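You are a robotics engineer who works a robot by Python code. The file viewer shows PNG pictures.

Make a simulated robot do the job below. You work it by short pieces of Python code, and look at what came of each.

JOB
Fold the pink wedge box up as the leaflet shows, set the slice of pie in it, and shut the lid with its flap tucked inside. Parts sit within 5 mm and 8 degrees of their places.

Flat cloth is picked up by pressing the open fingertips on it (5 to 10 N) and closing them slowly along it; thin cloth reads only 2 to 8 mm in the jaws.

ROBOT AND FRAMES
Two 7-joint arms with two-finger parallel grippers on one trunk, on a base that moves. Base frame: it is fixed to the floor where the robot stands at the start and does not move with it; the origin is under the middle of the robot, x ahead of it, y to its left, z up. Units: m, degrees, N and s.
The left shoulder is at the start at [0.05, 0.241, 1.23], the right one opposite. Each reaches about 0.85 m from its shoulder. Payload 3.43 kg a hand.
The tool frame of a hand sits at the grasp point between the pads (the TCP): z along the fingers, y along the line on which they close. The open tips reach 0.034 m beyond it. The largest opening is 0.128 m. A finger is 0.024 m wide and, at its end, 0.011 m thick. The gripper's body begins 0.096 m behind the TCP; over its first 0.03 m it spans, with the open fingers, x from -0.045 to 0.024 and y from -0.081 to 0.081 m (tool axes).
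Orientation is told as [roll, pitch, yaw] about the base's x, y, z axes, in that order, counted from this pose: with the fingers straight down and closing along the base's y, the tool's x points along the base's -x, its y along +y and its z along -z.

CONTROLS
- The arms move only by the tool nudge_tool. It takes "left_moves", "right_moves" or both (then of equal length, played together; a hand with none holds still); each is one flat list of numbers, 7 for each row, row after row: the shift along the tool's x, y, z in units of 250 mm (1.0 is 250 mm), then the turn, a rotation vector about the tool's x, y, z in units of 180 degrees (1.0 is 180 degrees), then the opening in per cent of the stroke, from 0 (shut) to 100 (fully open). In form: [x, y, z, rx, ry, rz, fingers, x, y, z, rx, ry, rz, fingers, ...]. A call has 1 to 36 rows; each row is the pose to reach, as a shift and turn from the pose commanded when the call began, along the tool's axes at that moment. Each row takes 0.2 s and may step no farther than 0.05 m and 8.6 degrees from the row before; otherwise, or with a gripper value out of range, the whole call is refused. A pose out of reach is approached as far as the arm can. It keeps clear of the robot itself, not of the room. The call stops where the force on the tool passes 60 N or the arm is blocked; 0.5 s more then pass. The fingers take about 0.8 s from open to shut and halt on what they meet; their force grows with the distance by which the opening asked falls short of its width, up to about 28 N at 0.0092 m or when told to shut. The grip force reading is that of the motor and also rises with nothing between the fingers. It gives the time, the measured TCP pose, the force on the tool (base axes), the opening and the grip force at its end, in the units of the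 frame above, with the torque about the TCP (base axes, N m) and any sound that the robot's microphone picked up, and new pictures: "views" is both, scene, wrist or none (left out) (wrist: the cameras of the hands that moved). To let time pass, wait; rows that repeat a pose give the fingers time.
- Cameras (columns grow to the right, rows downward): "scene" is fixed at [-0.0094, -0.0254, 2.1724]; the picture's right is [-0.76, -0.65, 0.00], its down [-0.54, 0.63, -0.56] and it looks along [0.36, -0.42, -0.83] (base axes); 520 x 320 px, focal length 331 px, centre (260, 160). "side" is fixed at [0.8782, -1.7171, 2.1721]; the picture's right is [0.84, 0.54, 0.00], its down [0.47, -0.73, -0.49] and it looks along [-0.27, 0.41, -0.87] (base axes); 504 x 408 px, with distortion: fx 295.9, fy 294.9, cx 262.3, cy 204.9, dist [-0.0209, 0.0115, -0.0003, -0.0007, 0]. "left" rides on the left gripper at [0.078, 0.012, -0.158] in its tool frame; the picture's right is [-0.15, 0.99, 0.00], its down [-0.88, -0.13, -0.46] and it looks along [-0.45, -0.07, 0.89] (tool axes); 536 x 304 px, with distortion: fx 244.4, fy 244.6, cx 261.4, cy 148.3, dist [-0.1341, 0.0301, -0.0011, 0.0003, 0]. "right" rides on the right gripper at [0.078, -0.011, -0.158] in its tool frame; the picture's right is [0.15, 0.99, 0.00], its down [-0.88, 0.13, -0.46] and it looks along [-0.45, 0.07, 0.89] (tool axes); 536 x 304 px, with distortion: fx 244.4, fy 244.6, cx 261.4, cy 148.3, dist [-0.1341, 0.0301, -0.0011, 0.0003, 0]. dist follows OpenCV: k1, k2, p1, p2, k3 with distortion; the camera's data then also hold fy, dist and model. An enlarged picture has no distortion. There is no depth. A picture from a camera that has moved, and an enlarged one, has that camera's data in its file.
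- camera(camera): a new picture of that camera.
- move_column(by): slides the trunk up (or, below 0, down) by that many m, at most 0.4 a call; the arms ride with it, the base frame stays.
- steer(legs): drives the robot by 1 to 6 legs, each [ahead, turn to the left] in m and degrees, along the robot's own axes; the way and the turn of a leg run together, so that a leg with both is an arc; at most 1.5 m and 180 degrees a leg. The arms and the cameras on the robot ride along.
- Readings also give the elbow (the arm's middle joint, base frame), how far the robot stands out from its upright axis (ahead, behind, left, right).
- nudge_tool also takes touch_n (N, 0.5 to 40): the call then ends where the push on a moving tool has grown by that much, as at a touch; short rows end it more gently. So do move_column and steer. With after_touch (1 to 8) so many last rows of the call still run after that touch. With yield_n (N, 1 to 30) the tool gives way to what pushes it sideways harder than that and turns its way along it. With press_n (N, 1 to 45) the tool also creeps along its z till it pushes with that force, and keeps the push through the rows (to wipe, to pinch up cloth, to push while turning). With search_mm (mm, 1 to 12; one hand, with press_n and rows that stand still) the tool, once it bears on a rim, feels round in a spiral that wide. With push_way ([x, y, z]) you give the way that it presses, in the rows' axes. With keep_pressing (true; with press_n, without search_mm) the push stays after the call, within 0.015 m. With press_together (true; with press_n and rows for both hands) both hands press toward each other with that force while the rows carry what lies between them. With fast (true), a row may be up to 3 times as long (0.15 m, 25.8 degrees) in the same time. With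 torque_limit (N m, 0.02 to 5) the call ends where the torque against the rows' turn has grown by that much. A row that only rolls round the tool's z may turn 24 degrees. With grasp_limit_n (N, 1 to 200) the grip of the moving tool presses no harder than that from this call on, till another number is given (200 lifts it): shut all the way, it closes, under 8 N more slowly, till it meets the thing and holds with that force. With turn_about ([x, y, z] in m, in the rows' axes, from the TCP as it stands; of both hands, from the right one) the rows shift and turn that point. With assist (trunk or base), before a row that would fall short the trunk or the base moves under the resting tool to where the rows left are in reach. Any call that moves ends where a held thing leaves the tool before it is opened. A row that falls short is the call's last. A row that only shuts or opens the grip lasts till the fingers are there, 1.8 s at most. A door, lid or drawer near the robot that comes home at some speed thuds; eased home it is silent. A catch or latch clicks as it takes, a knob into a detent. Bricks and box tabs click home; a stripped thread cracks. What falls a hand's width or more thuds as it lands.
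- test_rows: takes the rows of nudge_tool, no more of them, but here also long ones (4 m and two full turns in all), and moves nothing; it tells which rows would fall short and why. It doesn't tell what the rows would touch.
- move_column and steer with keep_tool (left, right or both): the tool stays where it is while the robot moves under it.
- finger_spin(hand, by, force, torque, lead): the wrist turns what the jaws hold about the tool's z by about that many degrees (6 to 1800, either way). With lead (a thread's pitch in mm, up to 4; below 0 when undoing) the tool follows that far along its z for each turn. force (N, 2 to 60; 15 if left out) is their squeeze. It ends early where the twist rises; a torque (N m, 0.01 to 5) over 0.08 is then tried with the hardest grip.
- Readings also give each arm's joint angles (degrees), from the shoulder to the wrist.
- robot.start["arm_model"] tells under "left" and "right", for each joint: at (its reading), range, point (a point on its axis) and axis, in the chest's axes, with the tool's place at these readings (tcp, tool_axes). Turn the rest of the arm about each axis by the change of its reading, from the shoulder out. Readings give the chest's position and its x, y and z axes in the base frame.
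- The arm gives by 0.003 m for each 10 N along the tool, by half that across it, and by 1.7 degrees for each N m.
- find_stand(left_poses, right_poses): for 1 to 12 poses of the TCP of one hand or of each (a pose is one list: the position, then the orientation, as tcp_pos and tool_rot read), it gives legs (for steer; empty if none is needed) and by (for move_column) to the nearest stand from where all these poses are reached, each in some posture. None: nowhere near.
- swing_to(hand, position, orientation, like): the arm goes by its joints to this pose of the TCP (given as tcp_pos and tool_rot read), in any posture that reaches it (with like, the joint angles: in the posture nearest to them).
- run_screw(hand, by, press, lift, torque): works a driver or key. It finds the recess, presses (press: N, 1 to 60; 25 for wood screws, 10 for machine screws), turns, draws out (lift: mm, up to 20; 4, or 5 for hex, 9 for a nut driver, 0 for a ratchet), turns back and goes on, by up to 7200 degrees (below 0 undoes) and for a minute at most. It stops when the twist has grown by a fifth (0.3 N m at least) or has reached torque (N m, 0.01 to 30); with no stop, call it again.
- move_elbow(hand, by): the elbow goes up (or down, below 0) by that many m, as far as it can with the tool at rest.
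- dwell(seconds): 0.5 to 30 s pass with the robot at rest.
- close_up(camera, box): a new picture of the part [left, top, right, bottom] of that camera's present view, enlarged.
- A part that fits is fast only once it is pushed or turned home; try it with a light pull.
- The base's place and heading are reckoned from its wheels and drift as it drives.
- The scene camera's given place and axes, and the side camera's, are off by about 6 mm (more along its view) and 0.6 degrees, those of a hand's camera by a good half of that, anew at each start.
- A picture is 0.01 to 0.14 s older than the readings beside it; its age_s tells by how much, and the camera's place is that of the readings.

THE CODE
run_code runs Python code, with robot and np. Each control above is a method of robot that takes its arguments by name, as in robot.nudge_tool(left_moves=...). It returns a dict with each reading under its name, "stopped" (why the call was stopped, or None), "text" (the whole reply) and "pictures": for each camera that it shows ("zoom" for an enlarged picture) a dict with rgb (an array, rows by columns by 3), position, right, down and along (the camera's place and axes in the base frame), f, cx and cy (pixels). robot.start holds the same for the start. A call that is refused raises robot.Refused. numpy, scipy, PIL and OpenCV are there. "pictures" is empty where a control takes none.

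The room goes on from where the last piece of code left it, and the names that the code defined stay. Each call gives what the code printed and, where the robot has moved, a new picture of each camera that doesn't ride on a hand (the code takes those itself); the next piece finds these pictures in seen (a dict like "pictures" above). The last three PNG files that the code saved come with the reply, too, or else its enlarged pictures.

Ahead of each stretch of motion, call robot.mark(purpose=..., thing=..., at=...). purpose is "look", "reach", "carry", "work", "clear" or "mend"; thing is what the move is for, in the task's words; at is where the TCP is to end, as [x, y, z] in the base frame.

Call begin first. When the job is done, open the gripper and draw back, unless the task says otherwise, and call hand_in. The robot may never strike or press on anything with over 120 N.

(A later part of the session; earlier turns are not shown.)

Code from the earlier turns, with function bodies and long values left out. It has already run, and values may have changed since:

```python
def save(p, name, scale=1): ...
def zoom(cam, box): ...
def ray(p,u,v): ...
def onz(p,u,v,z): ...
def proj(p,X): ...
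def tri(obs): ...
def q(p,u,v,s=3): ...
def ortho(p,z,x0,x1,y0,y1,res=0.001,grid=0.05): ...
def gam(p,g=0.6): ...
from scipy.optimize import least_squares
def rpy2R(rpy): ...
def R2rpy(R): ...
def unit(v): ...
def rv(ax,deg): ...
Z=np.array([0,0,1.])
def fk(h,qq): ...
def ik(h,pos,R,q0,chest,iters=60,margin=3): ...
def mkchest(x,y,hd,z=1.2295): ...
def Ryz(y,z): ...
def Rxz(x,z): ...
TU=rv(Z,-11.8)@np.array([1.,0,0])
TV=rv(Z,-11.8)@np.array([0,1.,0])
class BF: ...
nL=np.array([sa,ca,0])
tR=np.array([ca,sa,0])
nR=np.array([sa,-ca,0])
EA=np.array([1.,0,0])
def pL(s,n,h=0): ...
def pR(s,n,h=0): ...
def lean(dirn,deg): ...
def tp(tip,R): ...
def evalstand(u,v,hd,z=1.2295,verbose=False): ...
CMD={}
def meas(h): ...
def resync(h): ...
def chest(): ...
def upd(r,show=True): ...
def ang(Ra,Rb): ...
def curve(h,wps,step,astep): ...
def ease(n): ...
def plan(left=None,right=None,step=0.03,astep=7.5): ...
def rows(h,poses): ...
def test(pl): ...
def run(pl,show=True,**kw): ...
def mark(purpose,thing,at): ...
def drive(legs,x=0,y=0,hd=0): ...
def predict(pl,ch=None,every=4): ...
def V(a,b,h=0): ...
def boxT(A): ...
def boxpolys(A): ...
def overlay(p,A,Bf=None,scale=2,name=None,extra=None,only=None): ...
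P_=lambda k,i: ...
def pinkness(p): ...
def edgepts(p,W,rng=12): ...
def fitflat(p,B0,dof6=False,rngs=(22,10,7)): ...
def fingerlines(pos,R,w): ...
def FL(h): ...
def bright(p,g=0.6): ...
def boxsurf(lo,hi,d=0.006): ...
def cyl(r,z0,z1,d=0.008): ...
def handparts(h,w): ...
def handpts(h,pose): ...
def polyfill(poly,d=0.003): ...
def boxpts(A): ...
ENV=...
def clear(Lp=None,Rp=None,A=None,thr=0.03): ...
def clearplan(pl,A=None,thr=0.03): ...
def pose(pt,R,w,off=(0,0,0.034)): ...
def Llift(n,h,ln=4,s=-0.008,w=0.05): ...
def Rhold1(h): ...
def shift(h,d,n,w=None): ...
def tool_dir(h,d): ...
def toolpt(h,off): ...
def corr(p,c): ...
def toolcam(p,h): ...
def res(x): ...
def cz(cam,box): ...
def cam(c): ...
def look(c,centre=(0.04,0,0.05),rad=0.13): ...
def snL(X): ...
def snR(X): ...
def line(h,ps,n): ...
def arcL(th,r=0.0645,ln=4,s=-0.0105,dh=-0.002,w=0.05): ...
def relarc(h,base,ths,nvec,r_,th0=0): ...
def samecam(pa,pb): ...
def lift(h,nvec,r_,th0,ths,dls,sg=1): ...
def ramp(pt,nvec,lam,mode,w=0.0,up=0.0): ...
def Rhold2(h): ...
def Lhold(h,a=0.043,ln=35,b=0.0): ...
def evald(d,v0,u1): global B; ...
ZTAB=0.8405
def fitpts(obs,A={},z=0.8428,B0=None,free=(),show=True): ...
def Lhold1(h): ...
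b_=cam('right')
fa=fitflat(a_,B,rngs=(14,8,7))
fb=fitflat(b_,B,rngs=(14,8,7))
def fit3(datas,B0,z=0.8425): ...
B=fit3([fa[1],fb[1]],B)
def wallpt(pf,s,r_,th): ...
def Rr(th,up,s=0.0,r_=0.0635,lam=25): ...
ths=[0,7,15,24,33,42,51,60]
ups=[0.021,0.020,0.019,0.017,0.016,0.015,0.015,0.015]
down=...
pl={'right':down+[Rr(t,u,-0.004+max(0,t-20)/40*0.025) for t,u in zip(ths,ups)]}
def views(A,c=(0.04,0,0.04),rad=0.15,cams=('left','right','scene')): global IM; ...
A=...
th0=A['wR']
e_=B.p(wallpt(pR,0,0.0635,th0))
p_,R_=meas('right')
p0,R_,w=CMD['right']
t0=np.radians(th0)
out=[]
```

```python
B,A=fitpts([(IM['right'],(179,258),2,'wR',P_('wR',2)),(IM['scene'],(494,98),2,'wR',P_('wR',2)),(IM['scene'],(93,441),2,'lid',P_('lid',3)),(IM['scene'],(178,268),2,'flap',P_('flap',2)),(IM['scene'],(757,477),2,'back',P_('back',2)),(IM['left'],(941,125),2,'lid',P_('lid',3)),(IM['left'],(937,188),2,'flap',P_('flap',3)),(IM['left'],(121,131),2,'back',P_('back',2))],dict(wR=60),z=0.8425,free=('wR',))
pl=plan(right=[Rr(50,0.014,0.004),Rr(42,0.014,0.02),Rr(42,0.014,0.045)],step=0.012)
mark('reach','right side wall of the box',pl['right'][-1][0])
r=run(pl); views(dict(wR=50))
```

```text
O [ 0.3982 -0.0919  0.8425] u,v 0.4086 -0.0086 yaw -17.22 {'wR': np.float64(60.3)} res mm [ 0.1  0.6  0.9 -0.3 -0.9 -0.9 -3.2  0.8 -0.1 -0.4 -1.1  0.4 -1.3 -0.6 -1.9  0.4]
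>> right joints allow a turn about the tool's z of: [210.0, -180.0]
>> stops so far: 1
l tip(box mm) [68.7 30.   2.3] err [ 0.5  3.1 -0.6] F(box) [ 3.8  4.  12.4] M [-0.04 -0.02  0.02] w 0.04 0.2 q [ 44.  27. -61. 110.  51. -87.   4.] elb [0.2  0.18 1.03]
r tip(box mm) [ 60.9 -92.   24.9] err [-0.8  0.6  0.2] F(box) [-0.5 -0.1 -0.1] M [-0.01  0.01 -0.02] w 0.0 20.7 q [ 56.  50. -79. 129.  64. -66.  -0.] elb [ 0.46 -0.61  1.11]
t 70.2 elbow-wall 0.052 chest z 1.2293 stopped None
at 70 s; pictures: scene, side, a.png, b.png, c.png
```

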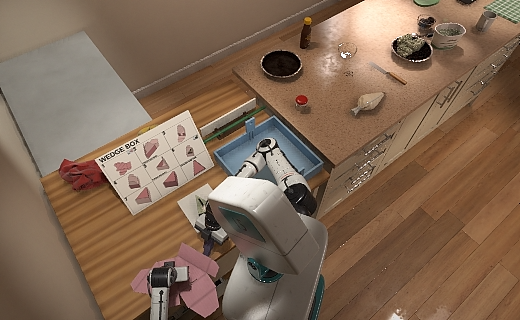

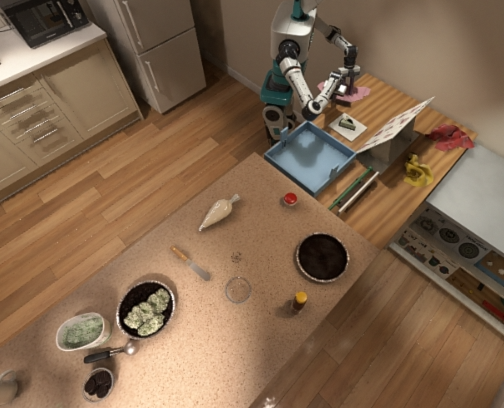

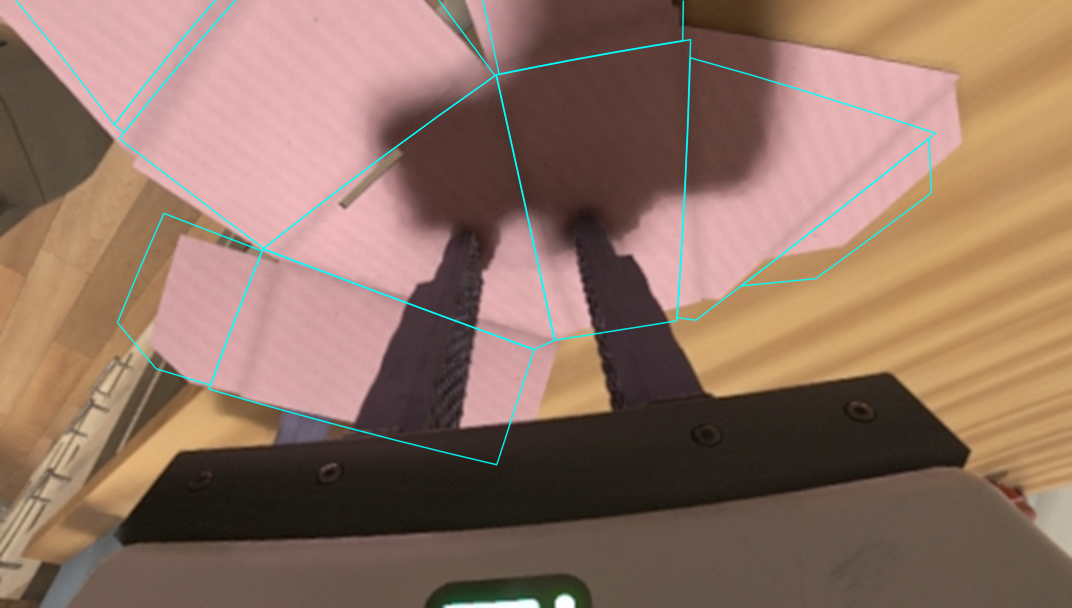

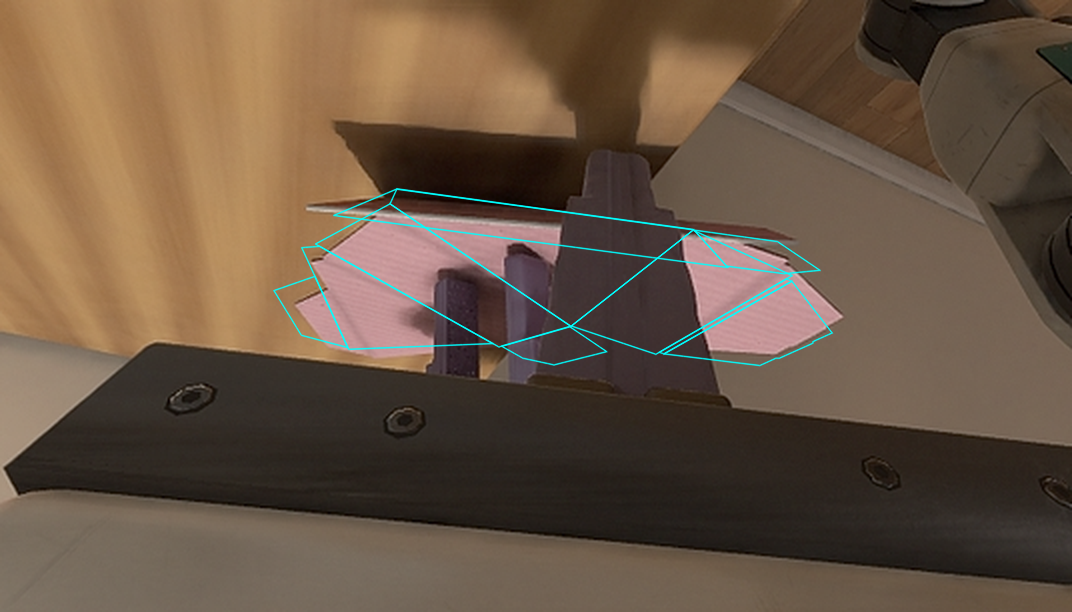

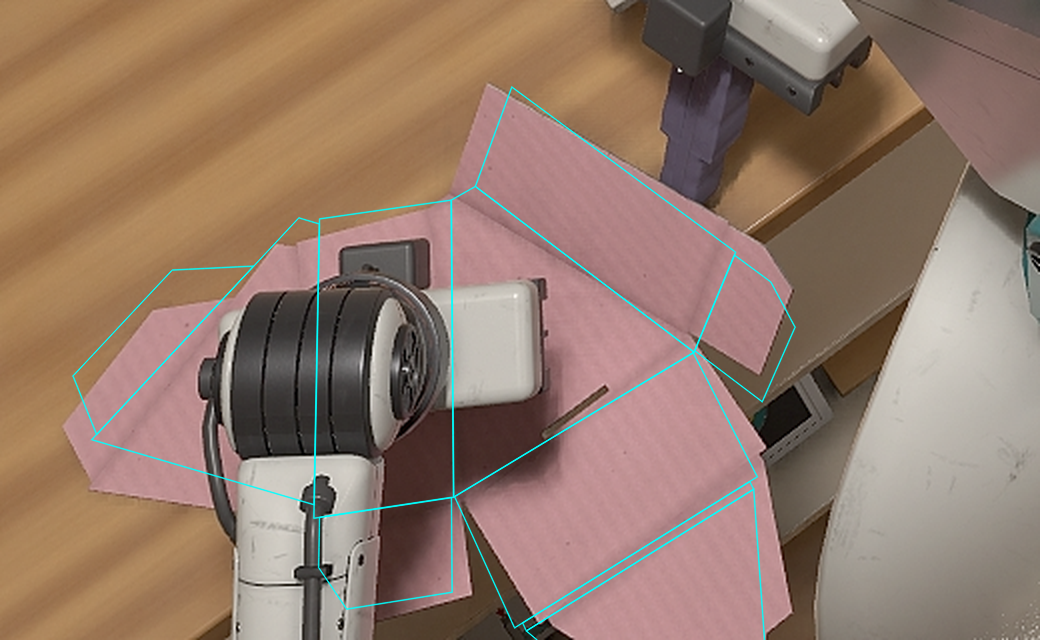

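```python
B,A=fitpts([(IM['right'],(307,208),2,'wR',P_('wR',2)),(IM['scene'],(488,84),2,'wR',P_('wR',2)),(IM['scene'],(89,489),2,'lid',P_('lid',3)),(IM['scene'],(153,310),2,'flap',P_('flap',2)),(IM['scene'],(767,448),2,'back',P_('back',2)),(IM['scene'],(471,595),2,'eL',P_('eL',4)),(IM['left'],(959,74),2,'lid',P_('lid',3)),(IM['left'],(962,141),2,'flap',P_('flap',3)),(IM['left'],(133,165),2,'back',P_('back',2))],dict(wR=45),z=0.8425,free=('wR',))
for h in CMD: print(h,B.inv(toolpt(h,(0,0,0.034))))
Lm=meas('left')+(0.04,)
for t in (110,120,125,130,135): print(t,{k:v for k,v in clear(Lm,Rr(t,0,0.05,0.05,25),dict(wR=t)).items() if k[0]=='L' and ('R' in k.split('-')[-1] or '-R' in k)})
```

```text
O [ 0.3996 -0.0947  0.8425] u,v 0.4105 -0.011 yaw -10.75 {'wR': np.float64(43.0)} res mm [ 0.7 -0.1 -0.   0.5 -0.8  0.3 -1.   1.2 -1.  -0.4  0.4  0.7 -0.3  1.5 -0.6  0.8 -0.9  1.7]
left [0.0698 0.0245 0.0023]
right [ 0.0483 -0.0958  0.0249]
110 {'Lf--wR': 14, 'Lf--Rf+': 23, 'Lf--Rf-': 17}
120 {'Lf--wR': 4, 'Lf--Rf+': 18, 'Lf--Rf-': 9}
125 {'Lf+-wR': 29, 'Lf--wR': 1, 'Lf--Rf+': 16, 'Lf--Rf-': 7}
130 {'Lf+-wR': 24, 'Lf--wR': 1, 'Lf--Rf+': 14, 'Lf--Rf-': 5}
135 {'Lf+-wR': 19, 'Lf--wR': 1, 'Lf--Rf+': 12, 'Lf--Rf-': 4}
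at 70 s; pictures: none, as the robot has not moved
```

```python
def Rw(th,s=0.045): 
    return Rr(th,0.014,s) if th<=65 else Rr(th,0.0,s,0.0495)
pl={'right':[Rw(t,0.033) for t in (46,54,64,76,88,100,110,116,118,118,118)]}
mark('work','right side wall of the box',pl['right'][-1][0])
r=run(pl); i1=look('scene',(0.04,0,0.04),0.15); overlay(i1,dict(wR=120),B,2,'d.png')
pl={'right':[Rw(t,0.033) for t in (112,100,86,72,62,56)]}
mark('clear','right side wall of the box',pl['right'][-1][0])
r=run(pl); views(dict(wR=80),cams=('right','scene'))
```

```text
>> right joints allow a turn about the tool's z of: [210.0, -180.0]
>> stops so far: 1
l tip(box mm) [66.9 23.7  4.2] err [-2.4  2.9  1.3] F(box) [ 3.8  4.2 12.7] M [-0.08 -0.01  0.01] w 0.04 0.1 q [ 44.  27. -61. 110.  51. -87.   4.] elb [0.2  0.18 1.03]
r tip(box mm) [ 25.6 -38.4  39.6] err [ 0.2 -0.4  1. ] F(box) [0.2 0.  0.2] M [-0.05 -0.01 -0.02] w 0.0 20.6 q [ 60.  37. -79. 122.  67. -71.  -2.] elb [ 0.48 -0.55  1.1 ]
t 72.5 elbow-wall 0.052 chest z 1.2294 stopped None
>> right joints allow a turn about the tool's z of: [210.0, -170.0]
>> stops so far: 1
l tip(box mm) [66.7 23.6  4.2] err [-2.6  2.8  1.3] F(box) [ 2.4  3.8 12.9] M [-0.04  0.01 -0.03] w 0.04 0.1 q [ 44.  27. -61. 110.  51. -87.   4.] elb [0.2  0.18 1.03]
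r tip(box mm) [ 46.8 -86.3  35.7] err [0.6 0.  0.8] F(box) [-0.7 -0.3  0.3] M [-0.02 -0.02 -0.04] w 0.0 19.8 q [ 58.  48. -78. 126.  70. -68.  -8.] elb [ 0.46 -0.6   1.11]
t 74.0 elbow-wall 0.052 chest z 1.2294 stopped None
at 74 s; pictures: scene, side, d.png, a.png, b.png
```

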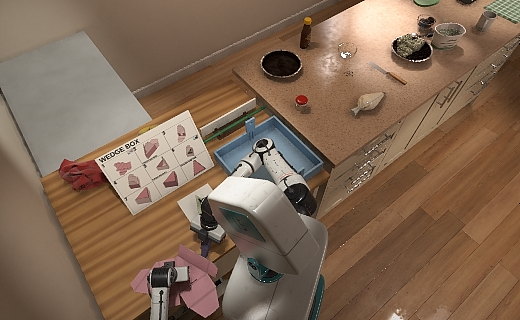

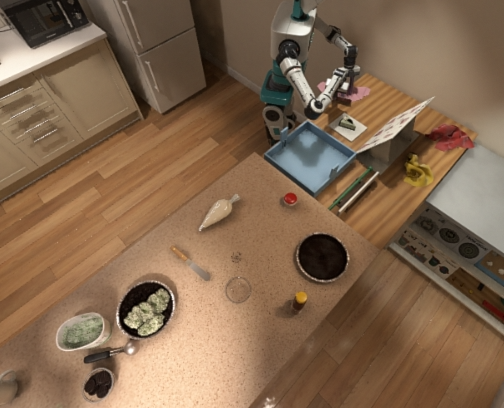

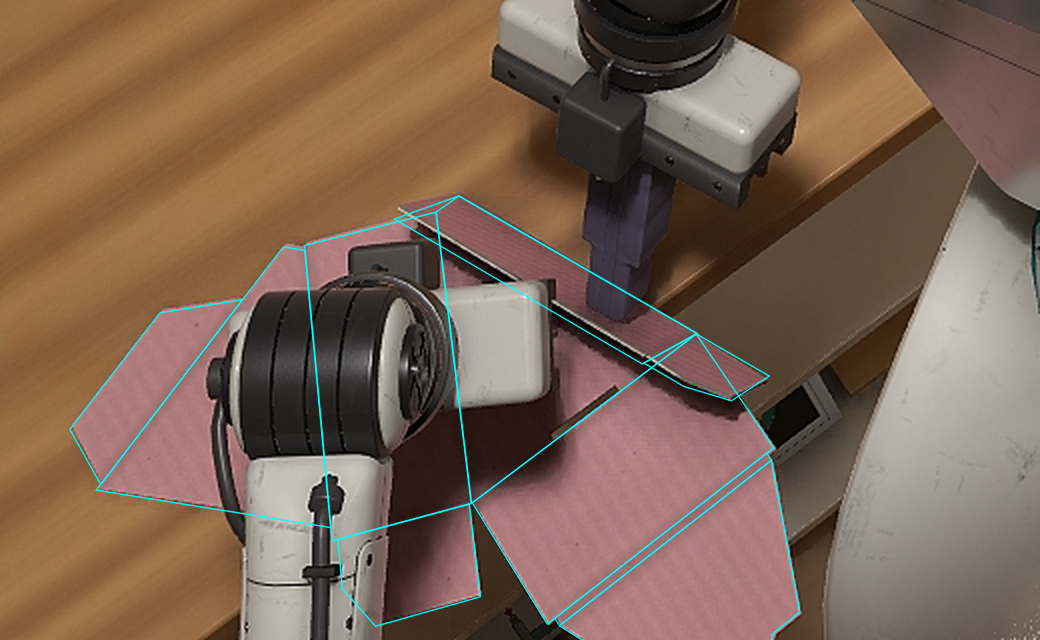

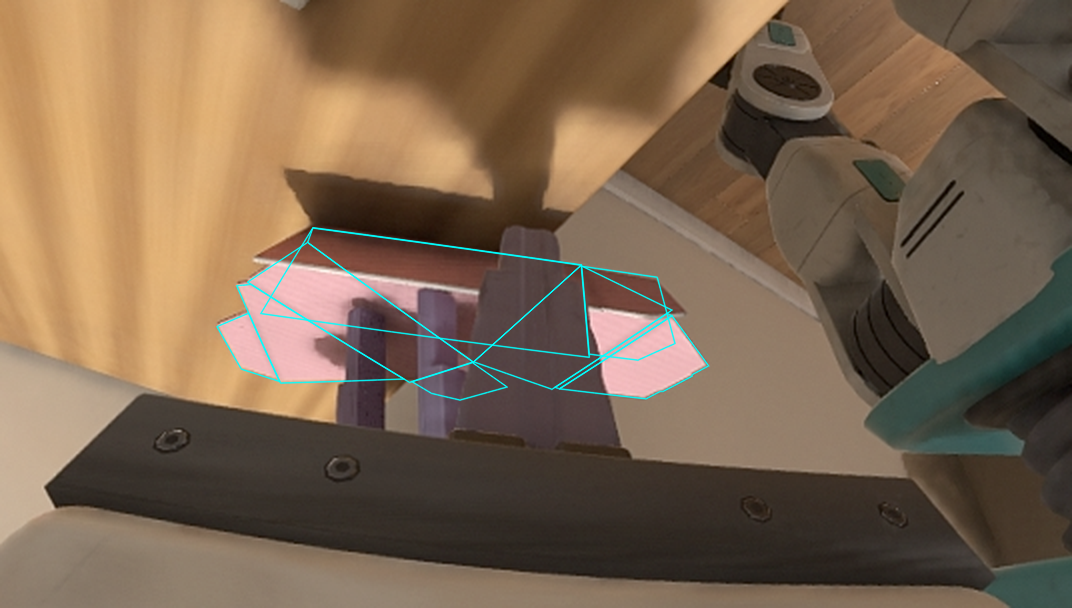

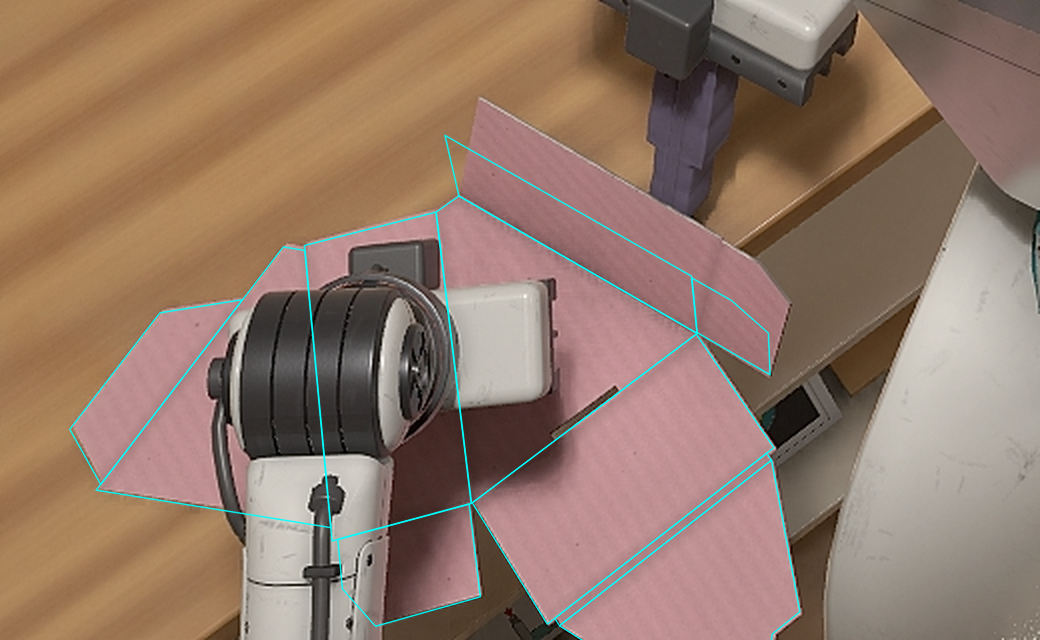

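```python
pl={'right':[Rr(t,0.012,0.033) for t in (52,44,36,29,25)]}
mark('clear','right side wall of the box',pl['right'][-1][0])
r=run(pl); views(dict(wR=25),cams=('right','scene'))
```

```text
>> right joints allow a turn about the tool's z of: [190.0, -160.0]
>> stops so far: 1
l tip(box mm) [66.6 23.5  4.2] err [-2.7  2.8  1.3] F(box) [ 2.3  3.5 13.4] M [-0.04  0.02  0.  ] w 0.0401 0.0 q [ 44.  27. -61. 110.  51. -87.   4.] elb [0.2  0.18 1.03]
r tip(box mm) [  55.9 -107.2   12.2] err [0.5 0.2 1.3] F(box) [-0.3 -0.3  0.1] M [-0.    0.01  0.  ] w 0.0 20.5 q [ 56.  52. -80. 126.  69. -64. -12.] elb [ 0.45 -0.62  1.12]
t 75.5 elbow-wall 0.052 chest z 1.2296 stopped None
at 75 s; pictures: scene, side, a.png, b.png
```

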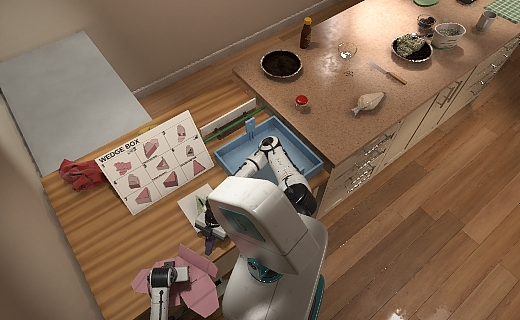

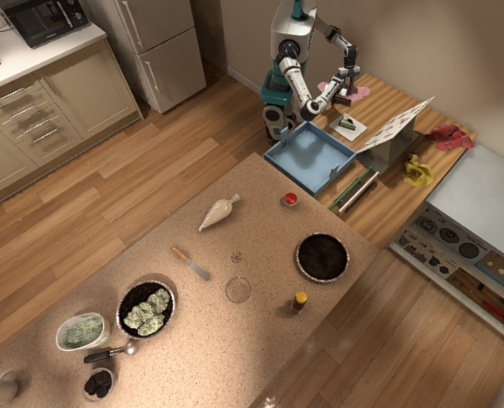

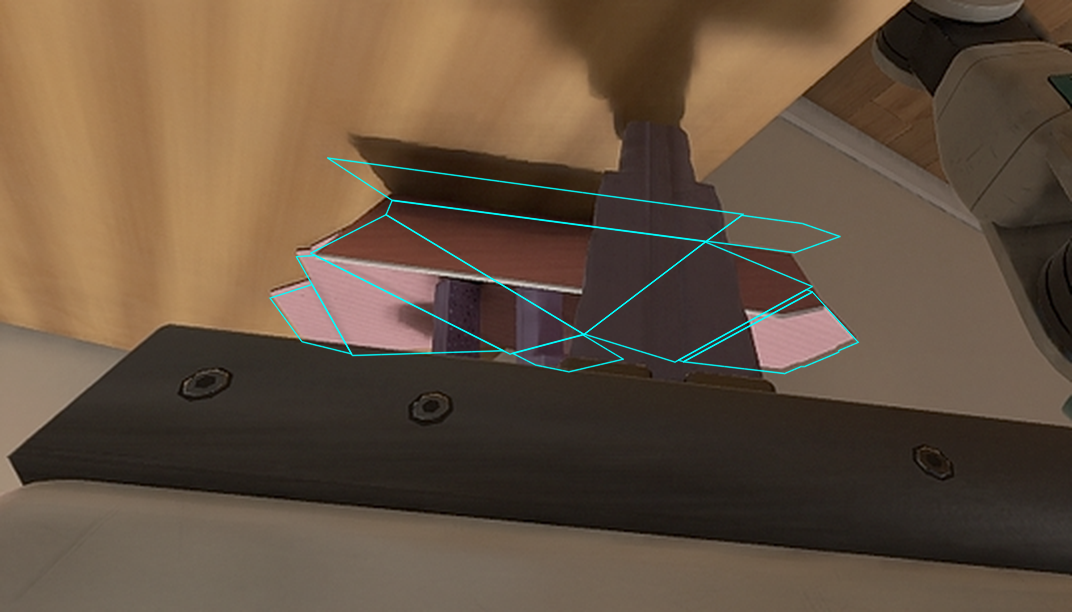

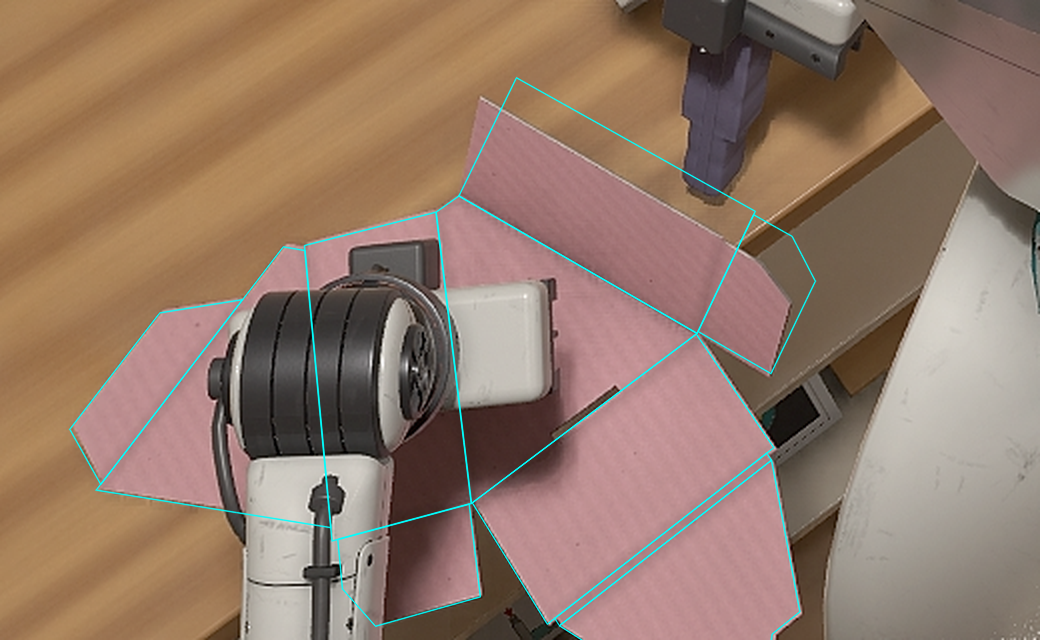

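```python
_,A=fitpts([(IM['scene'],(481,97),2,'wR',P_('wR',2)),(IM['scene'],(792,301),2,'eR',P_('eR',2)),(IM['right'],(311,255),2,'wR',P_('wR',2))],dict(wR=57),B0=B,free=('wR',))
resync('left'); p0,R_,w=CMD['left']; c=B.p([0.045,-0.03,0])
pl={'left':[(c+rv(Z,t)@(p0-c),rv(Z,t)@R_,w) for t in (0.7,2.2,4,5.8,7,7.5)]}
mark('carry','pink wedge box',pl['left'][-1][0])
r=run(pl,press_n=13,push_way=tool_dir('left',-Z),keep_pressing=True)
B=BF(c+rv(Z,7)@(B.O-c),B.yaw+7)
views(A,cams=('left','scene'))
```

```text
O [ 0.3996 -0.0947  0.8425] u,v 0.4105 -0.011 yaw -10.75 {'wR': np.float64(54.8)} res mm [-0.2 -0.3  0.2 -0.7  2.3  0.3]
>> left joints allow a turn about the tool's z of: [230.0, -180.0]
>> stops so far: 1
l tip(box mm) [62.6 24.   3.8] err [0. 0. 0.] F(box) [ 4.4  0.3 11.7] M [-0.12 -0.07  0.02] w 0.0408 0.0 q [ 42.  27. -61. 113.  47. -88.  13.] elb [0.19 0.18 1.03]
r tip(box mm) [  55.9 -107.1   12.3] err [0.5 0.2 1.4] F(box) [-0.3  0.6 -0.1] M [-0.02 -0.02  0.01] w 0.0 20.0 q [ 56.  52. -80. 126.  69. -64. -12.] elb [ 0.45 -0.62  1.12]
t 77.0 elbow-wall 0.057 chest z 1.2295 stopped None
at 77 s; pictures: scene, side, a.png, b.png
```

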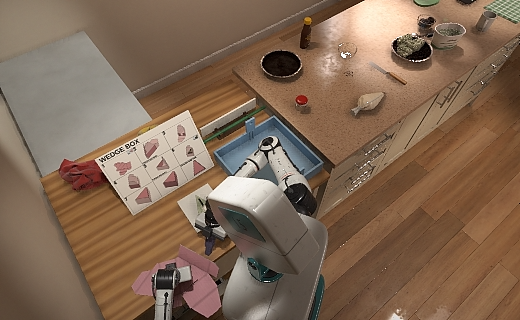

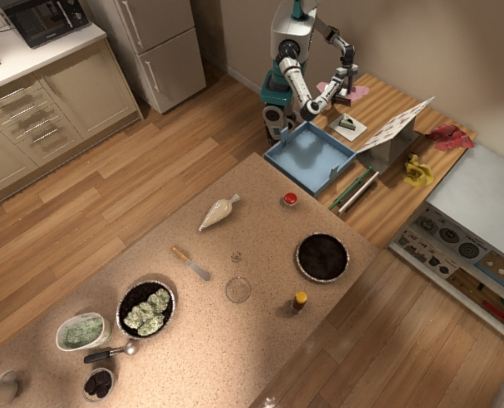

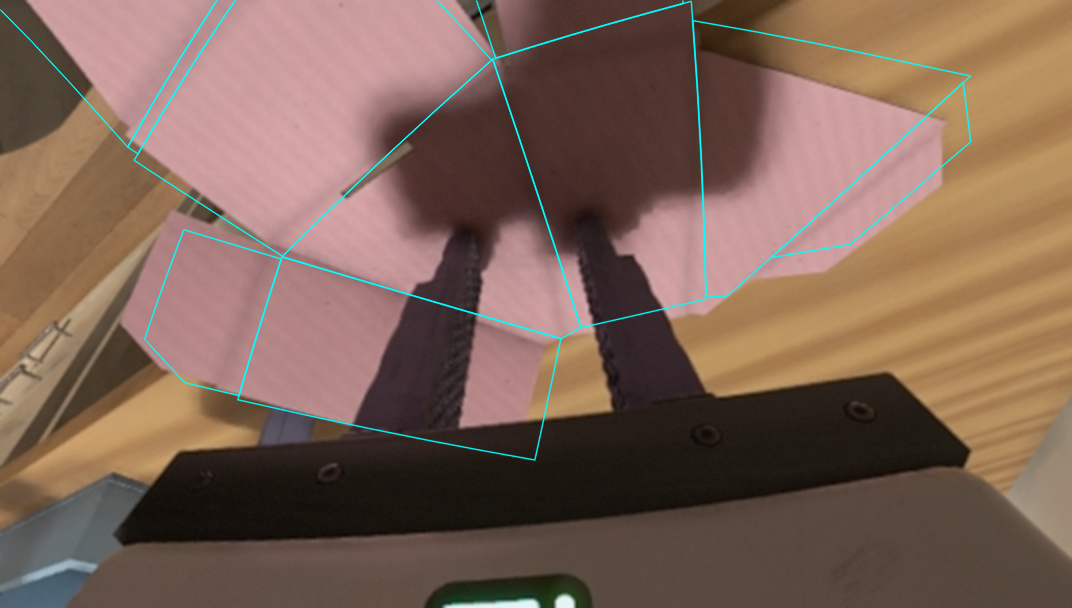

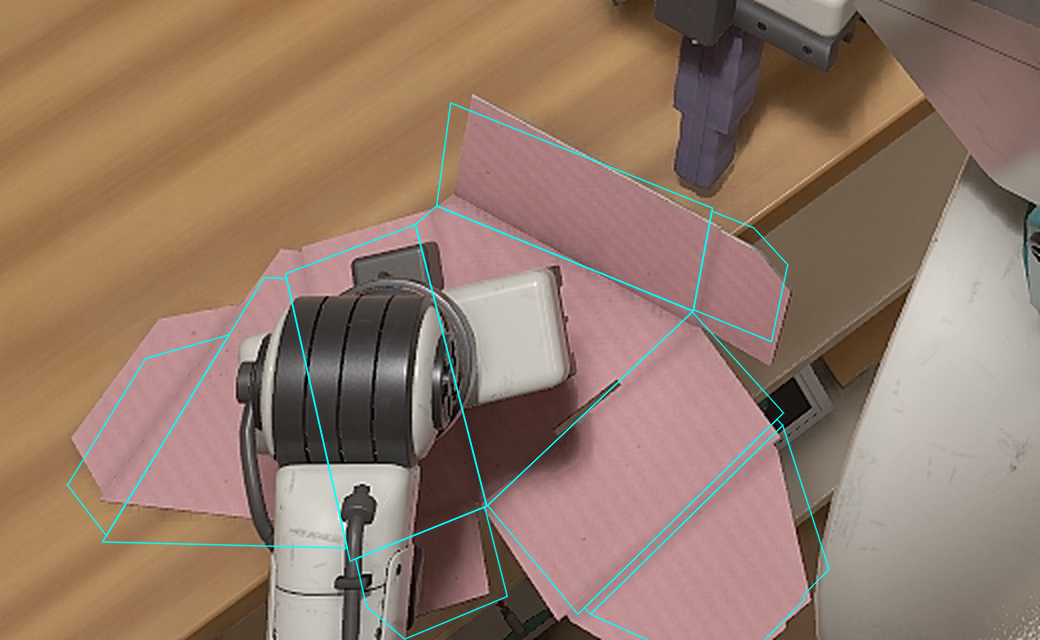

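```python
B,A=fitpts([(IM['scene'],(473,94),2,'wR',P_('wR',2)),(IM['scene'],(100,500),2,'lid',P_('lid',3)),(IM['scene'],(159,319),2,'flap',P_('flap',2)),(IM['scene'],(489,593),2,'eL',P_('eL',4)),(IM['left'],(945,121),2,'lid',P_('lid',3)),(IM['left'],(941,184),2,'flap',P_('flap',3)),(IM['left'],(124,134),2,'back',P_('back',2))],A,z=0.8425,free=('wR',))
p0,R_,w=CMD['left']
pl=plan(left=[(p0-0.0145*TU,R_,w)],step=0.006)
mark('carry','pink wedge box',pl['left'][-1][0])
r=run(pl,press_n=11,push_way=tool_dir('left',-Z),keep_pressing=True)
B=BF(B.O-0.013*TU,B.yaw)
views(A,cams=('left','scene'))
```

```text
O [ 0.3941 -0.0983  0.8425] u,v 0.4059 -0.0156 yaw -9.06 {'wR': np.float64(56.5)} res mm [ 0.8  0.8  0.1 -0.8 -0.1  0.2  0.7 -0.   1.3  0.8  0.9 -0.1 -0.1  0.6]
>> left joints allow a turn about the tool's z of: [230.0, -180.0]
>> stops so far: 1
l tip(box mm) [52.5 27.4  3.4] err [0. 0. 0.] F(box) [ 4.1 -0.1  9.9] M [-0.1  -0.15  0.06] w 0.0412 0.0 q [ 41.  29. -61. 116.  47. -89.  14.] elb [0.18 0.19 1.03]
r tip(box mm) [  57.7 -104.3   12.3] err [0.6 0.2 1.4] F(box) [-0.8  0.3  0.3] M [-0.01  0.04  0.03] w 0.0 20.1 q [ 56.  52. -80. 126.  69. -64. -12.] elb [ 0.45 -0.62  1.12]
t 78.3 elbow-wall 0.05 chest z 1.2295 stopped None
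at 78 s; pictures: scene, side, a.png, b.png
```

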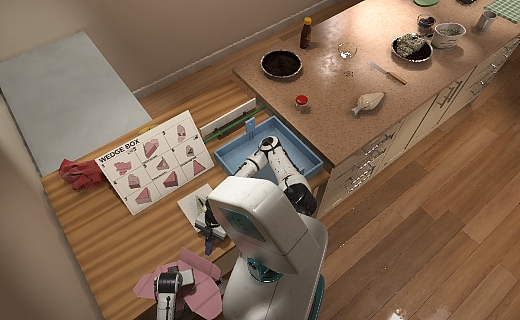

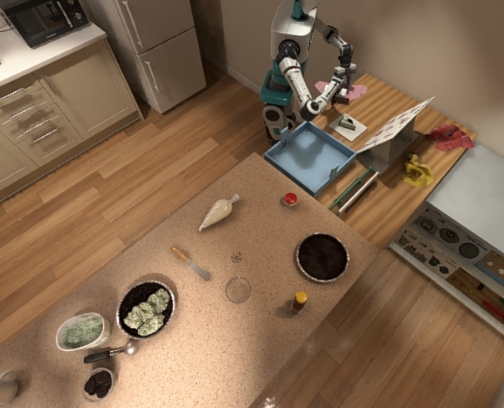

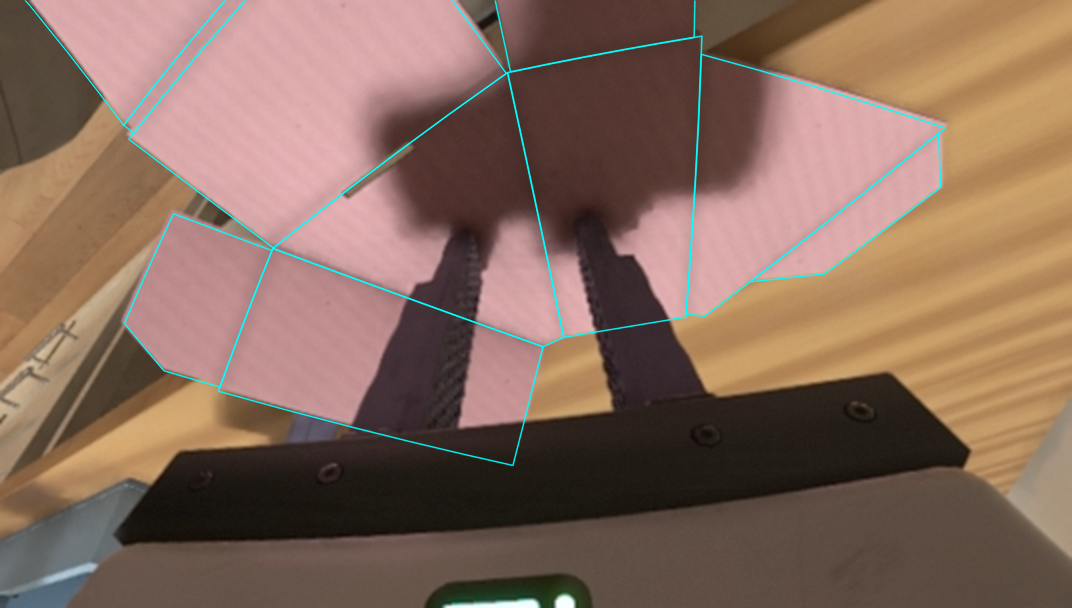

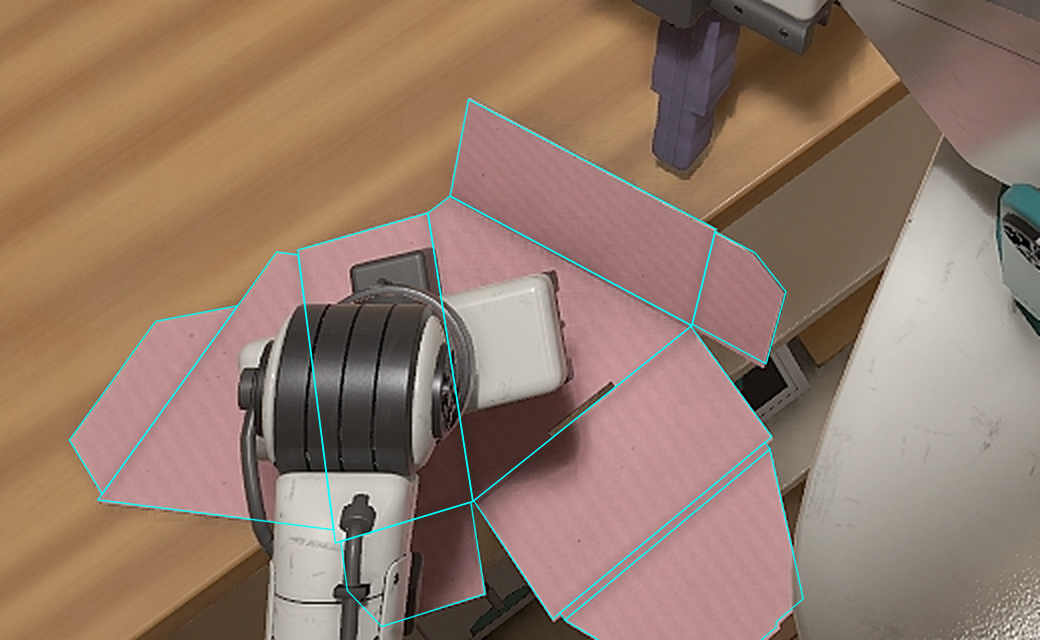

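```python
B=BF(B.O-0.0008*TU,B.yaw)
def Rhold3(h,a=0.063,b=-0.027,az=-105,ln=43):
    d=rv(Z,az)@EA; return pose(V(a,b,h),Rxz(d,lean(d,ln)),0.0,(0.012,0,0.034))
def Lw(th,up,s=-0.008,r_=0.064,lam=20): return ramp(wallpt(pL,s,r_,th),nL,lam,'pad+',0.041,up)
Lm=meas('left')+(0.041,)
def sel(c,*keys): return {k:v for k,v in c.items() if any(x in k for x in keys)}
for o in [(0.063,-0.027,-105,43),(0.063,-0.026,-113,45),(0.066,-0.024,-113,45)]:
    print(o,sel(clear(Lm,Rhold3(0,*o),A),'-R','wR','eR','cam'))
    print('   ',sel(clear(Lw(135,0,r_=0.048),Rhold3(0,*o),dict(A,wL=135)),'R'))
```

```text
(0.063, -0.027, -105, 43) {'Lf--wR': 27, 'Rf+-wR': 3, 'Rf+-eR': 25, 'Rf--wR': 1, 'Lf--Rf+': 3, 'Lf--Rf-': 9}
    {'Rf+-table': 2, 'Rf+-tabletop': 2, 'Rf+-base': 0, 'Rf+-wR': 3, 'Rf+-eR': 25, 'Rf+-wL': 15, 'Rf+-lid': 13, 'Rf+-flap': 12, 'Rf--table': 2, 'Rf--tabletop': 2, 'Rf--base': 1, 'Rf--wR': 1, 'Rf--wL': 14, 'Rf--lid': 12, 'Rf--flap': 10, 'Rbody-lid': 7, 'Rbody-flap': 0}
(0.063, -0.026, -113, 45) {'Lf--wR': 27, 'Rf+-wR': 6, 'Rf+-eR': 21, 'Rf--wR': 0, 'Rf--eR': 29, 'Lf--Rf+': 1, 'Lf--Rf-': 11}
    {'Rf+-table': 2, 'Rf+-tabletop': 2, 'Rf+-base': 0, 'Rf+-wR': 6, 'Rf+-eR': 21, 'Rf+-wL': 16, 'Rf+-lid': 16, 'Rf+-flap': 16, 'Rf--table': 2, 'Rf--tabletop': 2, 'Rf--base': 0, 'Rf--wR': 0, 'Rf--eR': 29, 'Rf--wL': 16, 'Rf--lid': 16, 'Rf--flap': 16, 'Rbody-lid': 5, 'Rbody-flap': 2}
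(0.066, -0.024, -113, 45) {'Lf--wR': 27, 'Rf+-wR': 6, 'Rf+-eR': 24, 'Rf--wR': 0, 'Lf--Rf+': 2, 'Lf--Rf-': 12}
    {'Rf+-table': 2, 'Rf+-tabletop': 2, 'Rf+-base': 1, 'Rf+-wR': 6, 'Rf+-eR': 24, 'Rf+-wL': 13, 'Rf+-lid': 13, 'Rf+-flap': 13, 'Rf--table': 2, 'Rf--tabletop': 2, 'Rf--base': 1, 'Rf--wR': 0, 'Rf--wL': 13, 'Rf--lid': 13, 'Rf--flap': 13, 'Rbody-lid': 2, 'Rbody-flap': 2}
at 78 s; pictures: none, as the robot has not moved
```

```python
def Rh(h,n=0): 
    ps=Rhold3(h,0.065,-0.0275,-105,44); return (ps[0]+B.d(nR)*n,ps[1],0.0)
p0,R_,w=CMD['right']
pl=plan(right=[(p0+0.05*Z,R_,w),Rh(0.072,0.028),Rh(0.035,0.012),Rh(0.003,0)],step=0.022); test(pl); predict(pl)
CMD['left']=Lm
for i,ps in enumerate(pl['right']): print(i,sel(clear(Lm,ps,A,0.02),'-R','Rf+-wR','Rf--wR','eR','cam'))
```

```text
every row is in reach 13 rows
right 3 [ 60.  55. -76. 132.  71. -66.  -3.] [ 0.454 -0.632  1.135] wall 0.796 err 0.0001
right 7 [ 48.  51. -74. 140.  36. -64.  37.] [ 0.439 -0.622  1.092] wall 0.789 err 0.0001
right 11 [ 39.  42. -79. 132.  17. -61.  44.] [ 0.422 -0.594  1.043] wall 0.765 err 0.0000
right 12 [ 38.  42. -79. 130.  16. -60.  44.] [ 0.42  -0.592  1.039] wall 0.764 err 0.0002
0 {}
1 {}
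2 {}
3 {}
4 {}
5 {}
6 {'Rf+-wR': 16, 'Rf--wR': 18}
7 {'Rf+-wR': 19, 'Rf--wR': 18}
8 {'Rf--wR': 19}
9 {'Rf+-wR': 17, 'Rf--wR': 11}
10 {'Rf+-wR': 10, 'Rf--wR': 2, 'Lf--Rf+': 16}
11 {'Rf+-wR': 5, 'Rf--wR': 0, 'Lf--Rf+': 8, 'Lf--Rf-': 16}
12 {'Rf+-wR': 3, 'Rf--wR': 1, 'Lf--Rf+': 4, 'Lf--Rf-': 12}
at 78 s; pictures: scene, side
```

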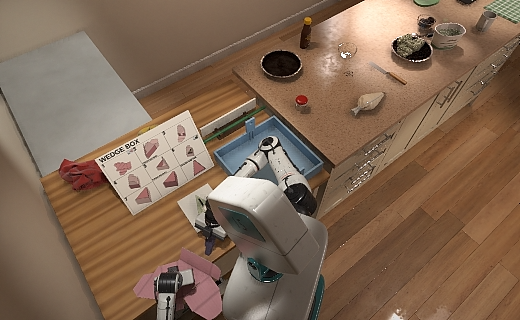

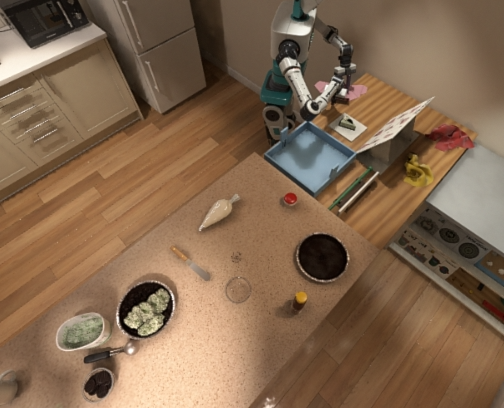

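```python
mark('reach','pink wedge box',Rh(0)[0])
r=run(pl,show=False)
r=run(shift('right',[0,0,0],5),press_n=9,push_way=tool_dir('right',-Z),keep_pressing=True)
print(B.inv(toolpt('right',(0.012,0,0.034))))
views(A,cams=('left','right','scene'))
```

```text
>> right joints allow a turn about the tool's z of: [180.0, -290.0]
>> stops so far: 1
l tip(box mm) [65.6 25.2  3.2] err [-0.8 -1.5 -0.1] F(box) [ 3.6 -0.8 10.1] M [-0.07 -0.08 -0.01] w 0.0412 0.1 q [ 41.  29. -61. 116.  47. -89.  14.] elb [0.18 0.18 1.03]
r tip(box mm) [ 66.2 -18.4   7.8] err [0. 0. 0.] F(box) [ 0.1 -0.4  8.2] M [ 0.09 -0.05  0.  ] w 0.0 19.9 q [ 36.  42. -78. 130.  15. -59.  43.] elb [ 0.42 -0.59  1.03]
t 82.4 elbow-wall 0.053 chest z 1.229 stopped None
[ 0.0641 -0.0267 -0.0006]
at 82 s; pictures: scene, side, a.png, b.png, c.png
```

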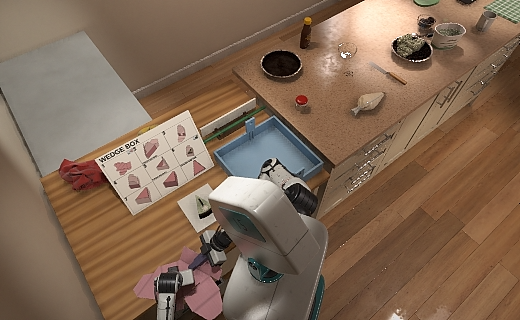

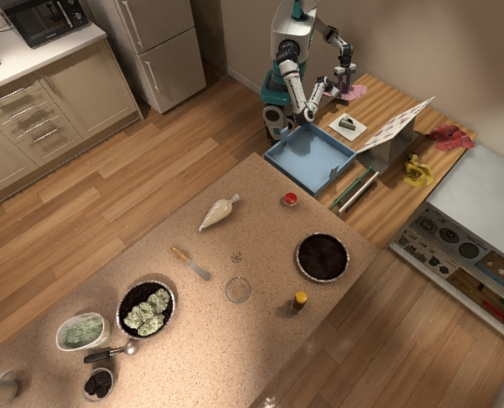

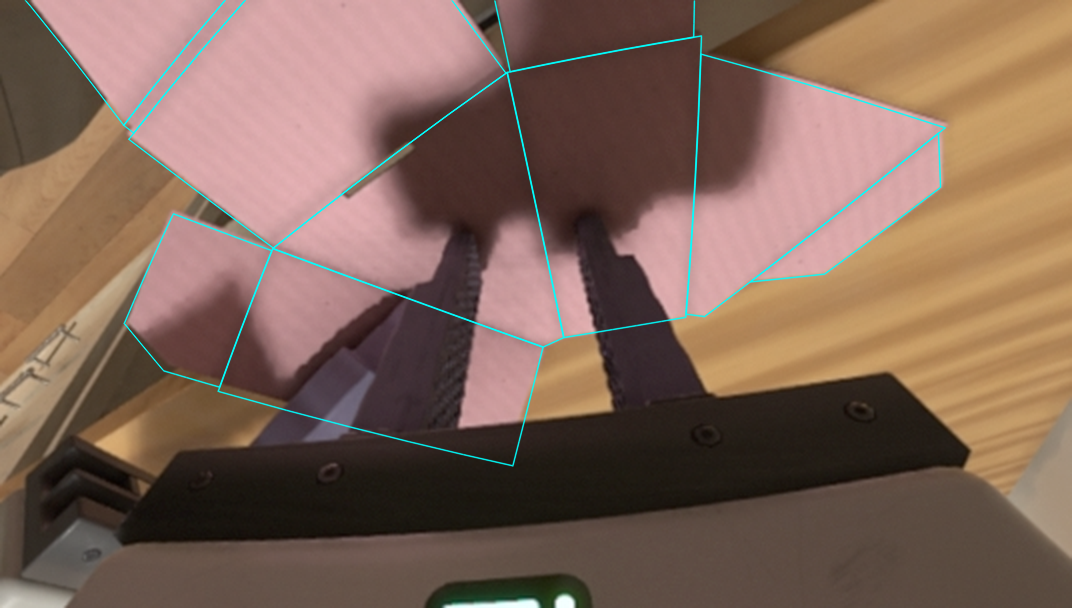

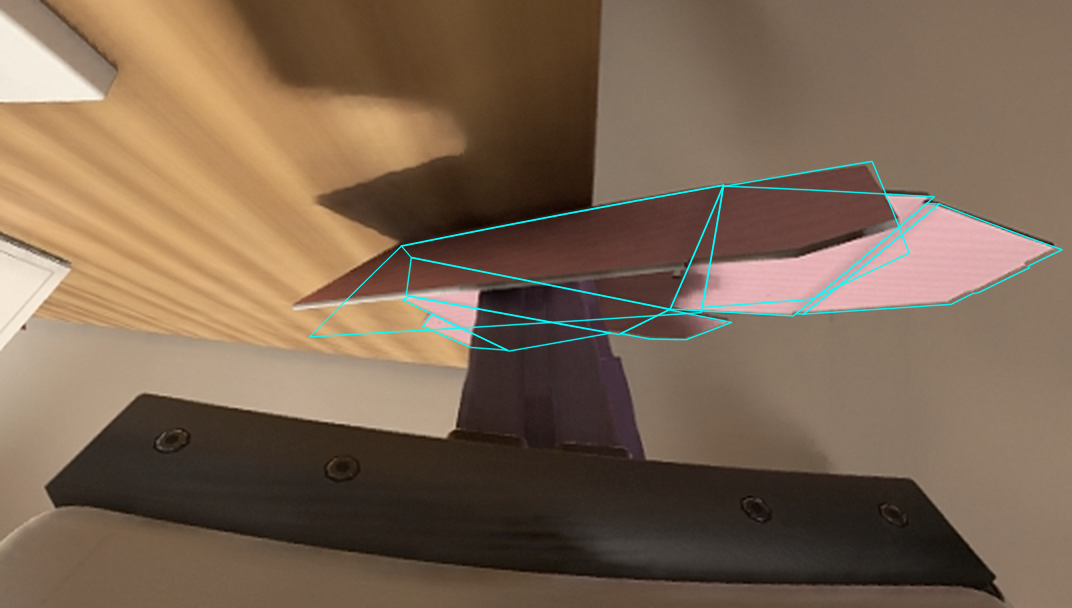

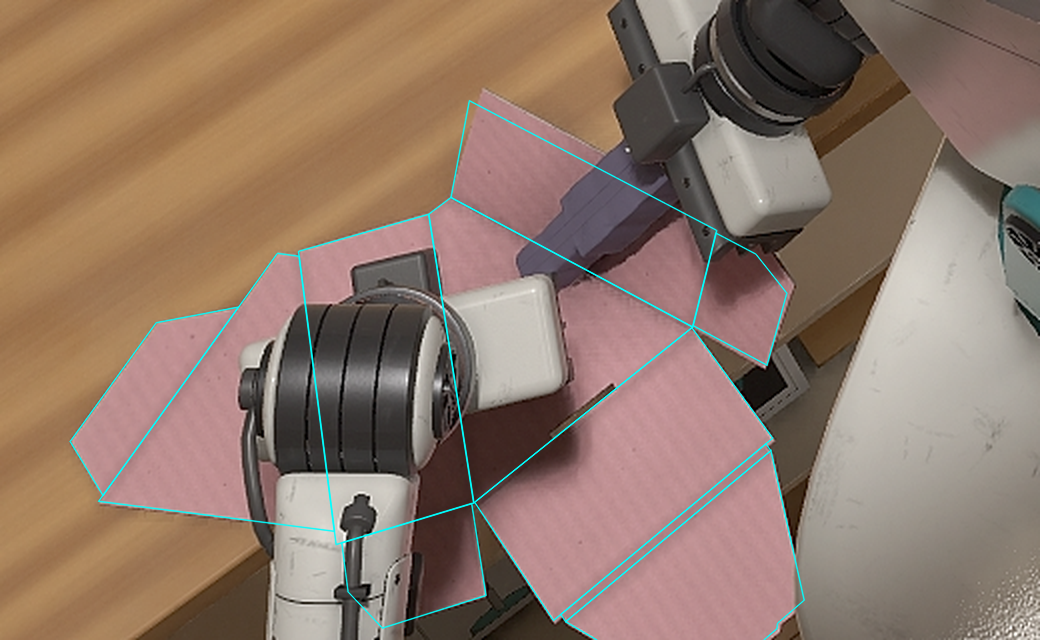

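```python
resync('left'); A['wR']=46
WL=0.07
def Lw(th,up,s=-0.008,r_=0.064,lam=20): return ramp(wallpt(pL,s,r_,th),nL,lam,'pad+',WL,up)
p0,R_,w=CMD['left']
pl=plan(left=[(p0+0.018*Z+0.004*B.d(nL),R_,w),ramp(pL(-0.009,0.078,0.026),nL,20,'pad+',WL,0.016)],step=0.022); test(pl); predict(pl)
clearplan(pl,A,0.012)
mark('reach','left side wall of the box',pl['left'][-1][0])
r=run(pl)
a_=look('left',pL(0,0.04),0.1); fa=fitflat(a_,B,rngs=(10,8,7)); Bl=fit3([fa[1]],B)
overlay(bright(a_,0.7),A,B,2,'a.png',FL('left'))
print(snL(toolpt('left',(0,WL/2,0.018))))
```

```text
every row is in reach 7 rows
left 3 [ 46.  29. -55. 107.  65. -97.   8.] [0.197 0.19  1.044] wall 0.044 err 0.0000
left 6 [  48.   33.  -52.   98.   77. -104.    1.] [0.188 0.208 1.058] wall 0.028 err 0.0000
{'Lf+-table': (9, 6), 'Lf+-tabletop': (11, 0), 'Lf+-wL': (9, 0), 'Lf--table': (10, 0), 'Lf--tabletop': (11, 0), 'Lf--base': (9, 0), 'Rf+-table': (1, 0), 'Rf+-tabletop': (2, 0), 'Rf+-base': (1, 0), 'Rf+-wR': (5, 0), 'Rf--table': (1, 0), 'Rf--tabletop': (2, 0), 'Rf--base': (1, 0), 'Rf--wR': (1, 0), 'Lf--Rf+': (2, 0), 'Lf--Rf-': (7, 0), 'Lf+-lid': (9, 5)}
>> left joints allow a turn about the tool's z of: [170.0, -170.0]
>> stops so far: 1
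l tip(box mm) [  5.  104.3  15.9] err [-1.9  2.1 -7.1] F(box) [ 0.   0.4 -0.3] M [ 0.01 -0.01  0.03] w 0.0701 0.0 q [  49.   34.  -56.   97.   79. -102.    1.] elb [0.19 0.22 1.07]
r tip(box mm) [ 66.3 -18.3   7.7] err [0.1 0.2 0. ] F(box) [-0.4 -0.3  8.9] M [ 0.11 -0.02  0.02] w 0.0 20.0 q [ 36.  42. -78. 130.  15. -59.  43.] elb [ 0.41 -0.59  1.04]
t 84.9 elbow-wall 0.019 chest z 1.2295 stopped None
n 50 rms 0.93 O [ 0.3805 -0.0928  0.8436] yaw -9.17 tilt [0. 0.]
fit [ 0.3798 -0.0939  0.8425] -9.26 u,v 0.3909 -0.0142
[-11.8  78.6  18.8]
at 85 s; pictures: scene, side, a.png
```

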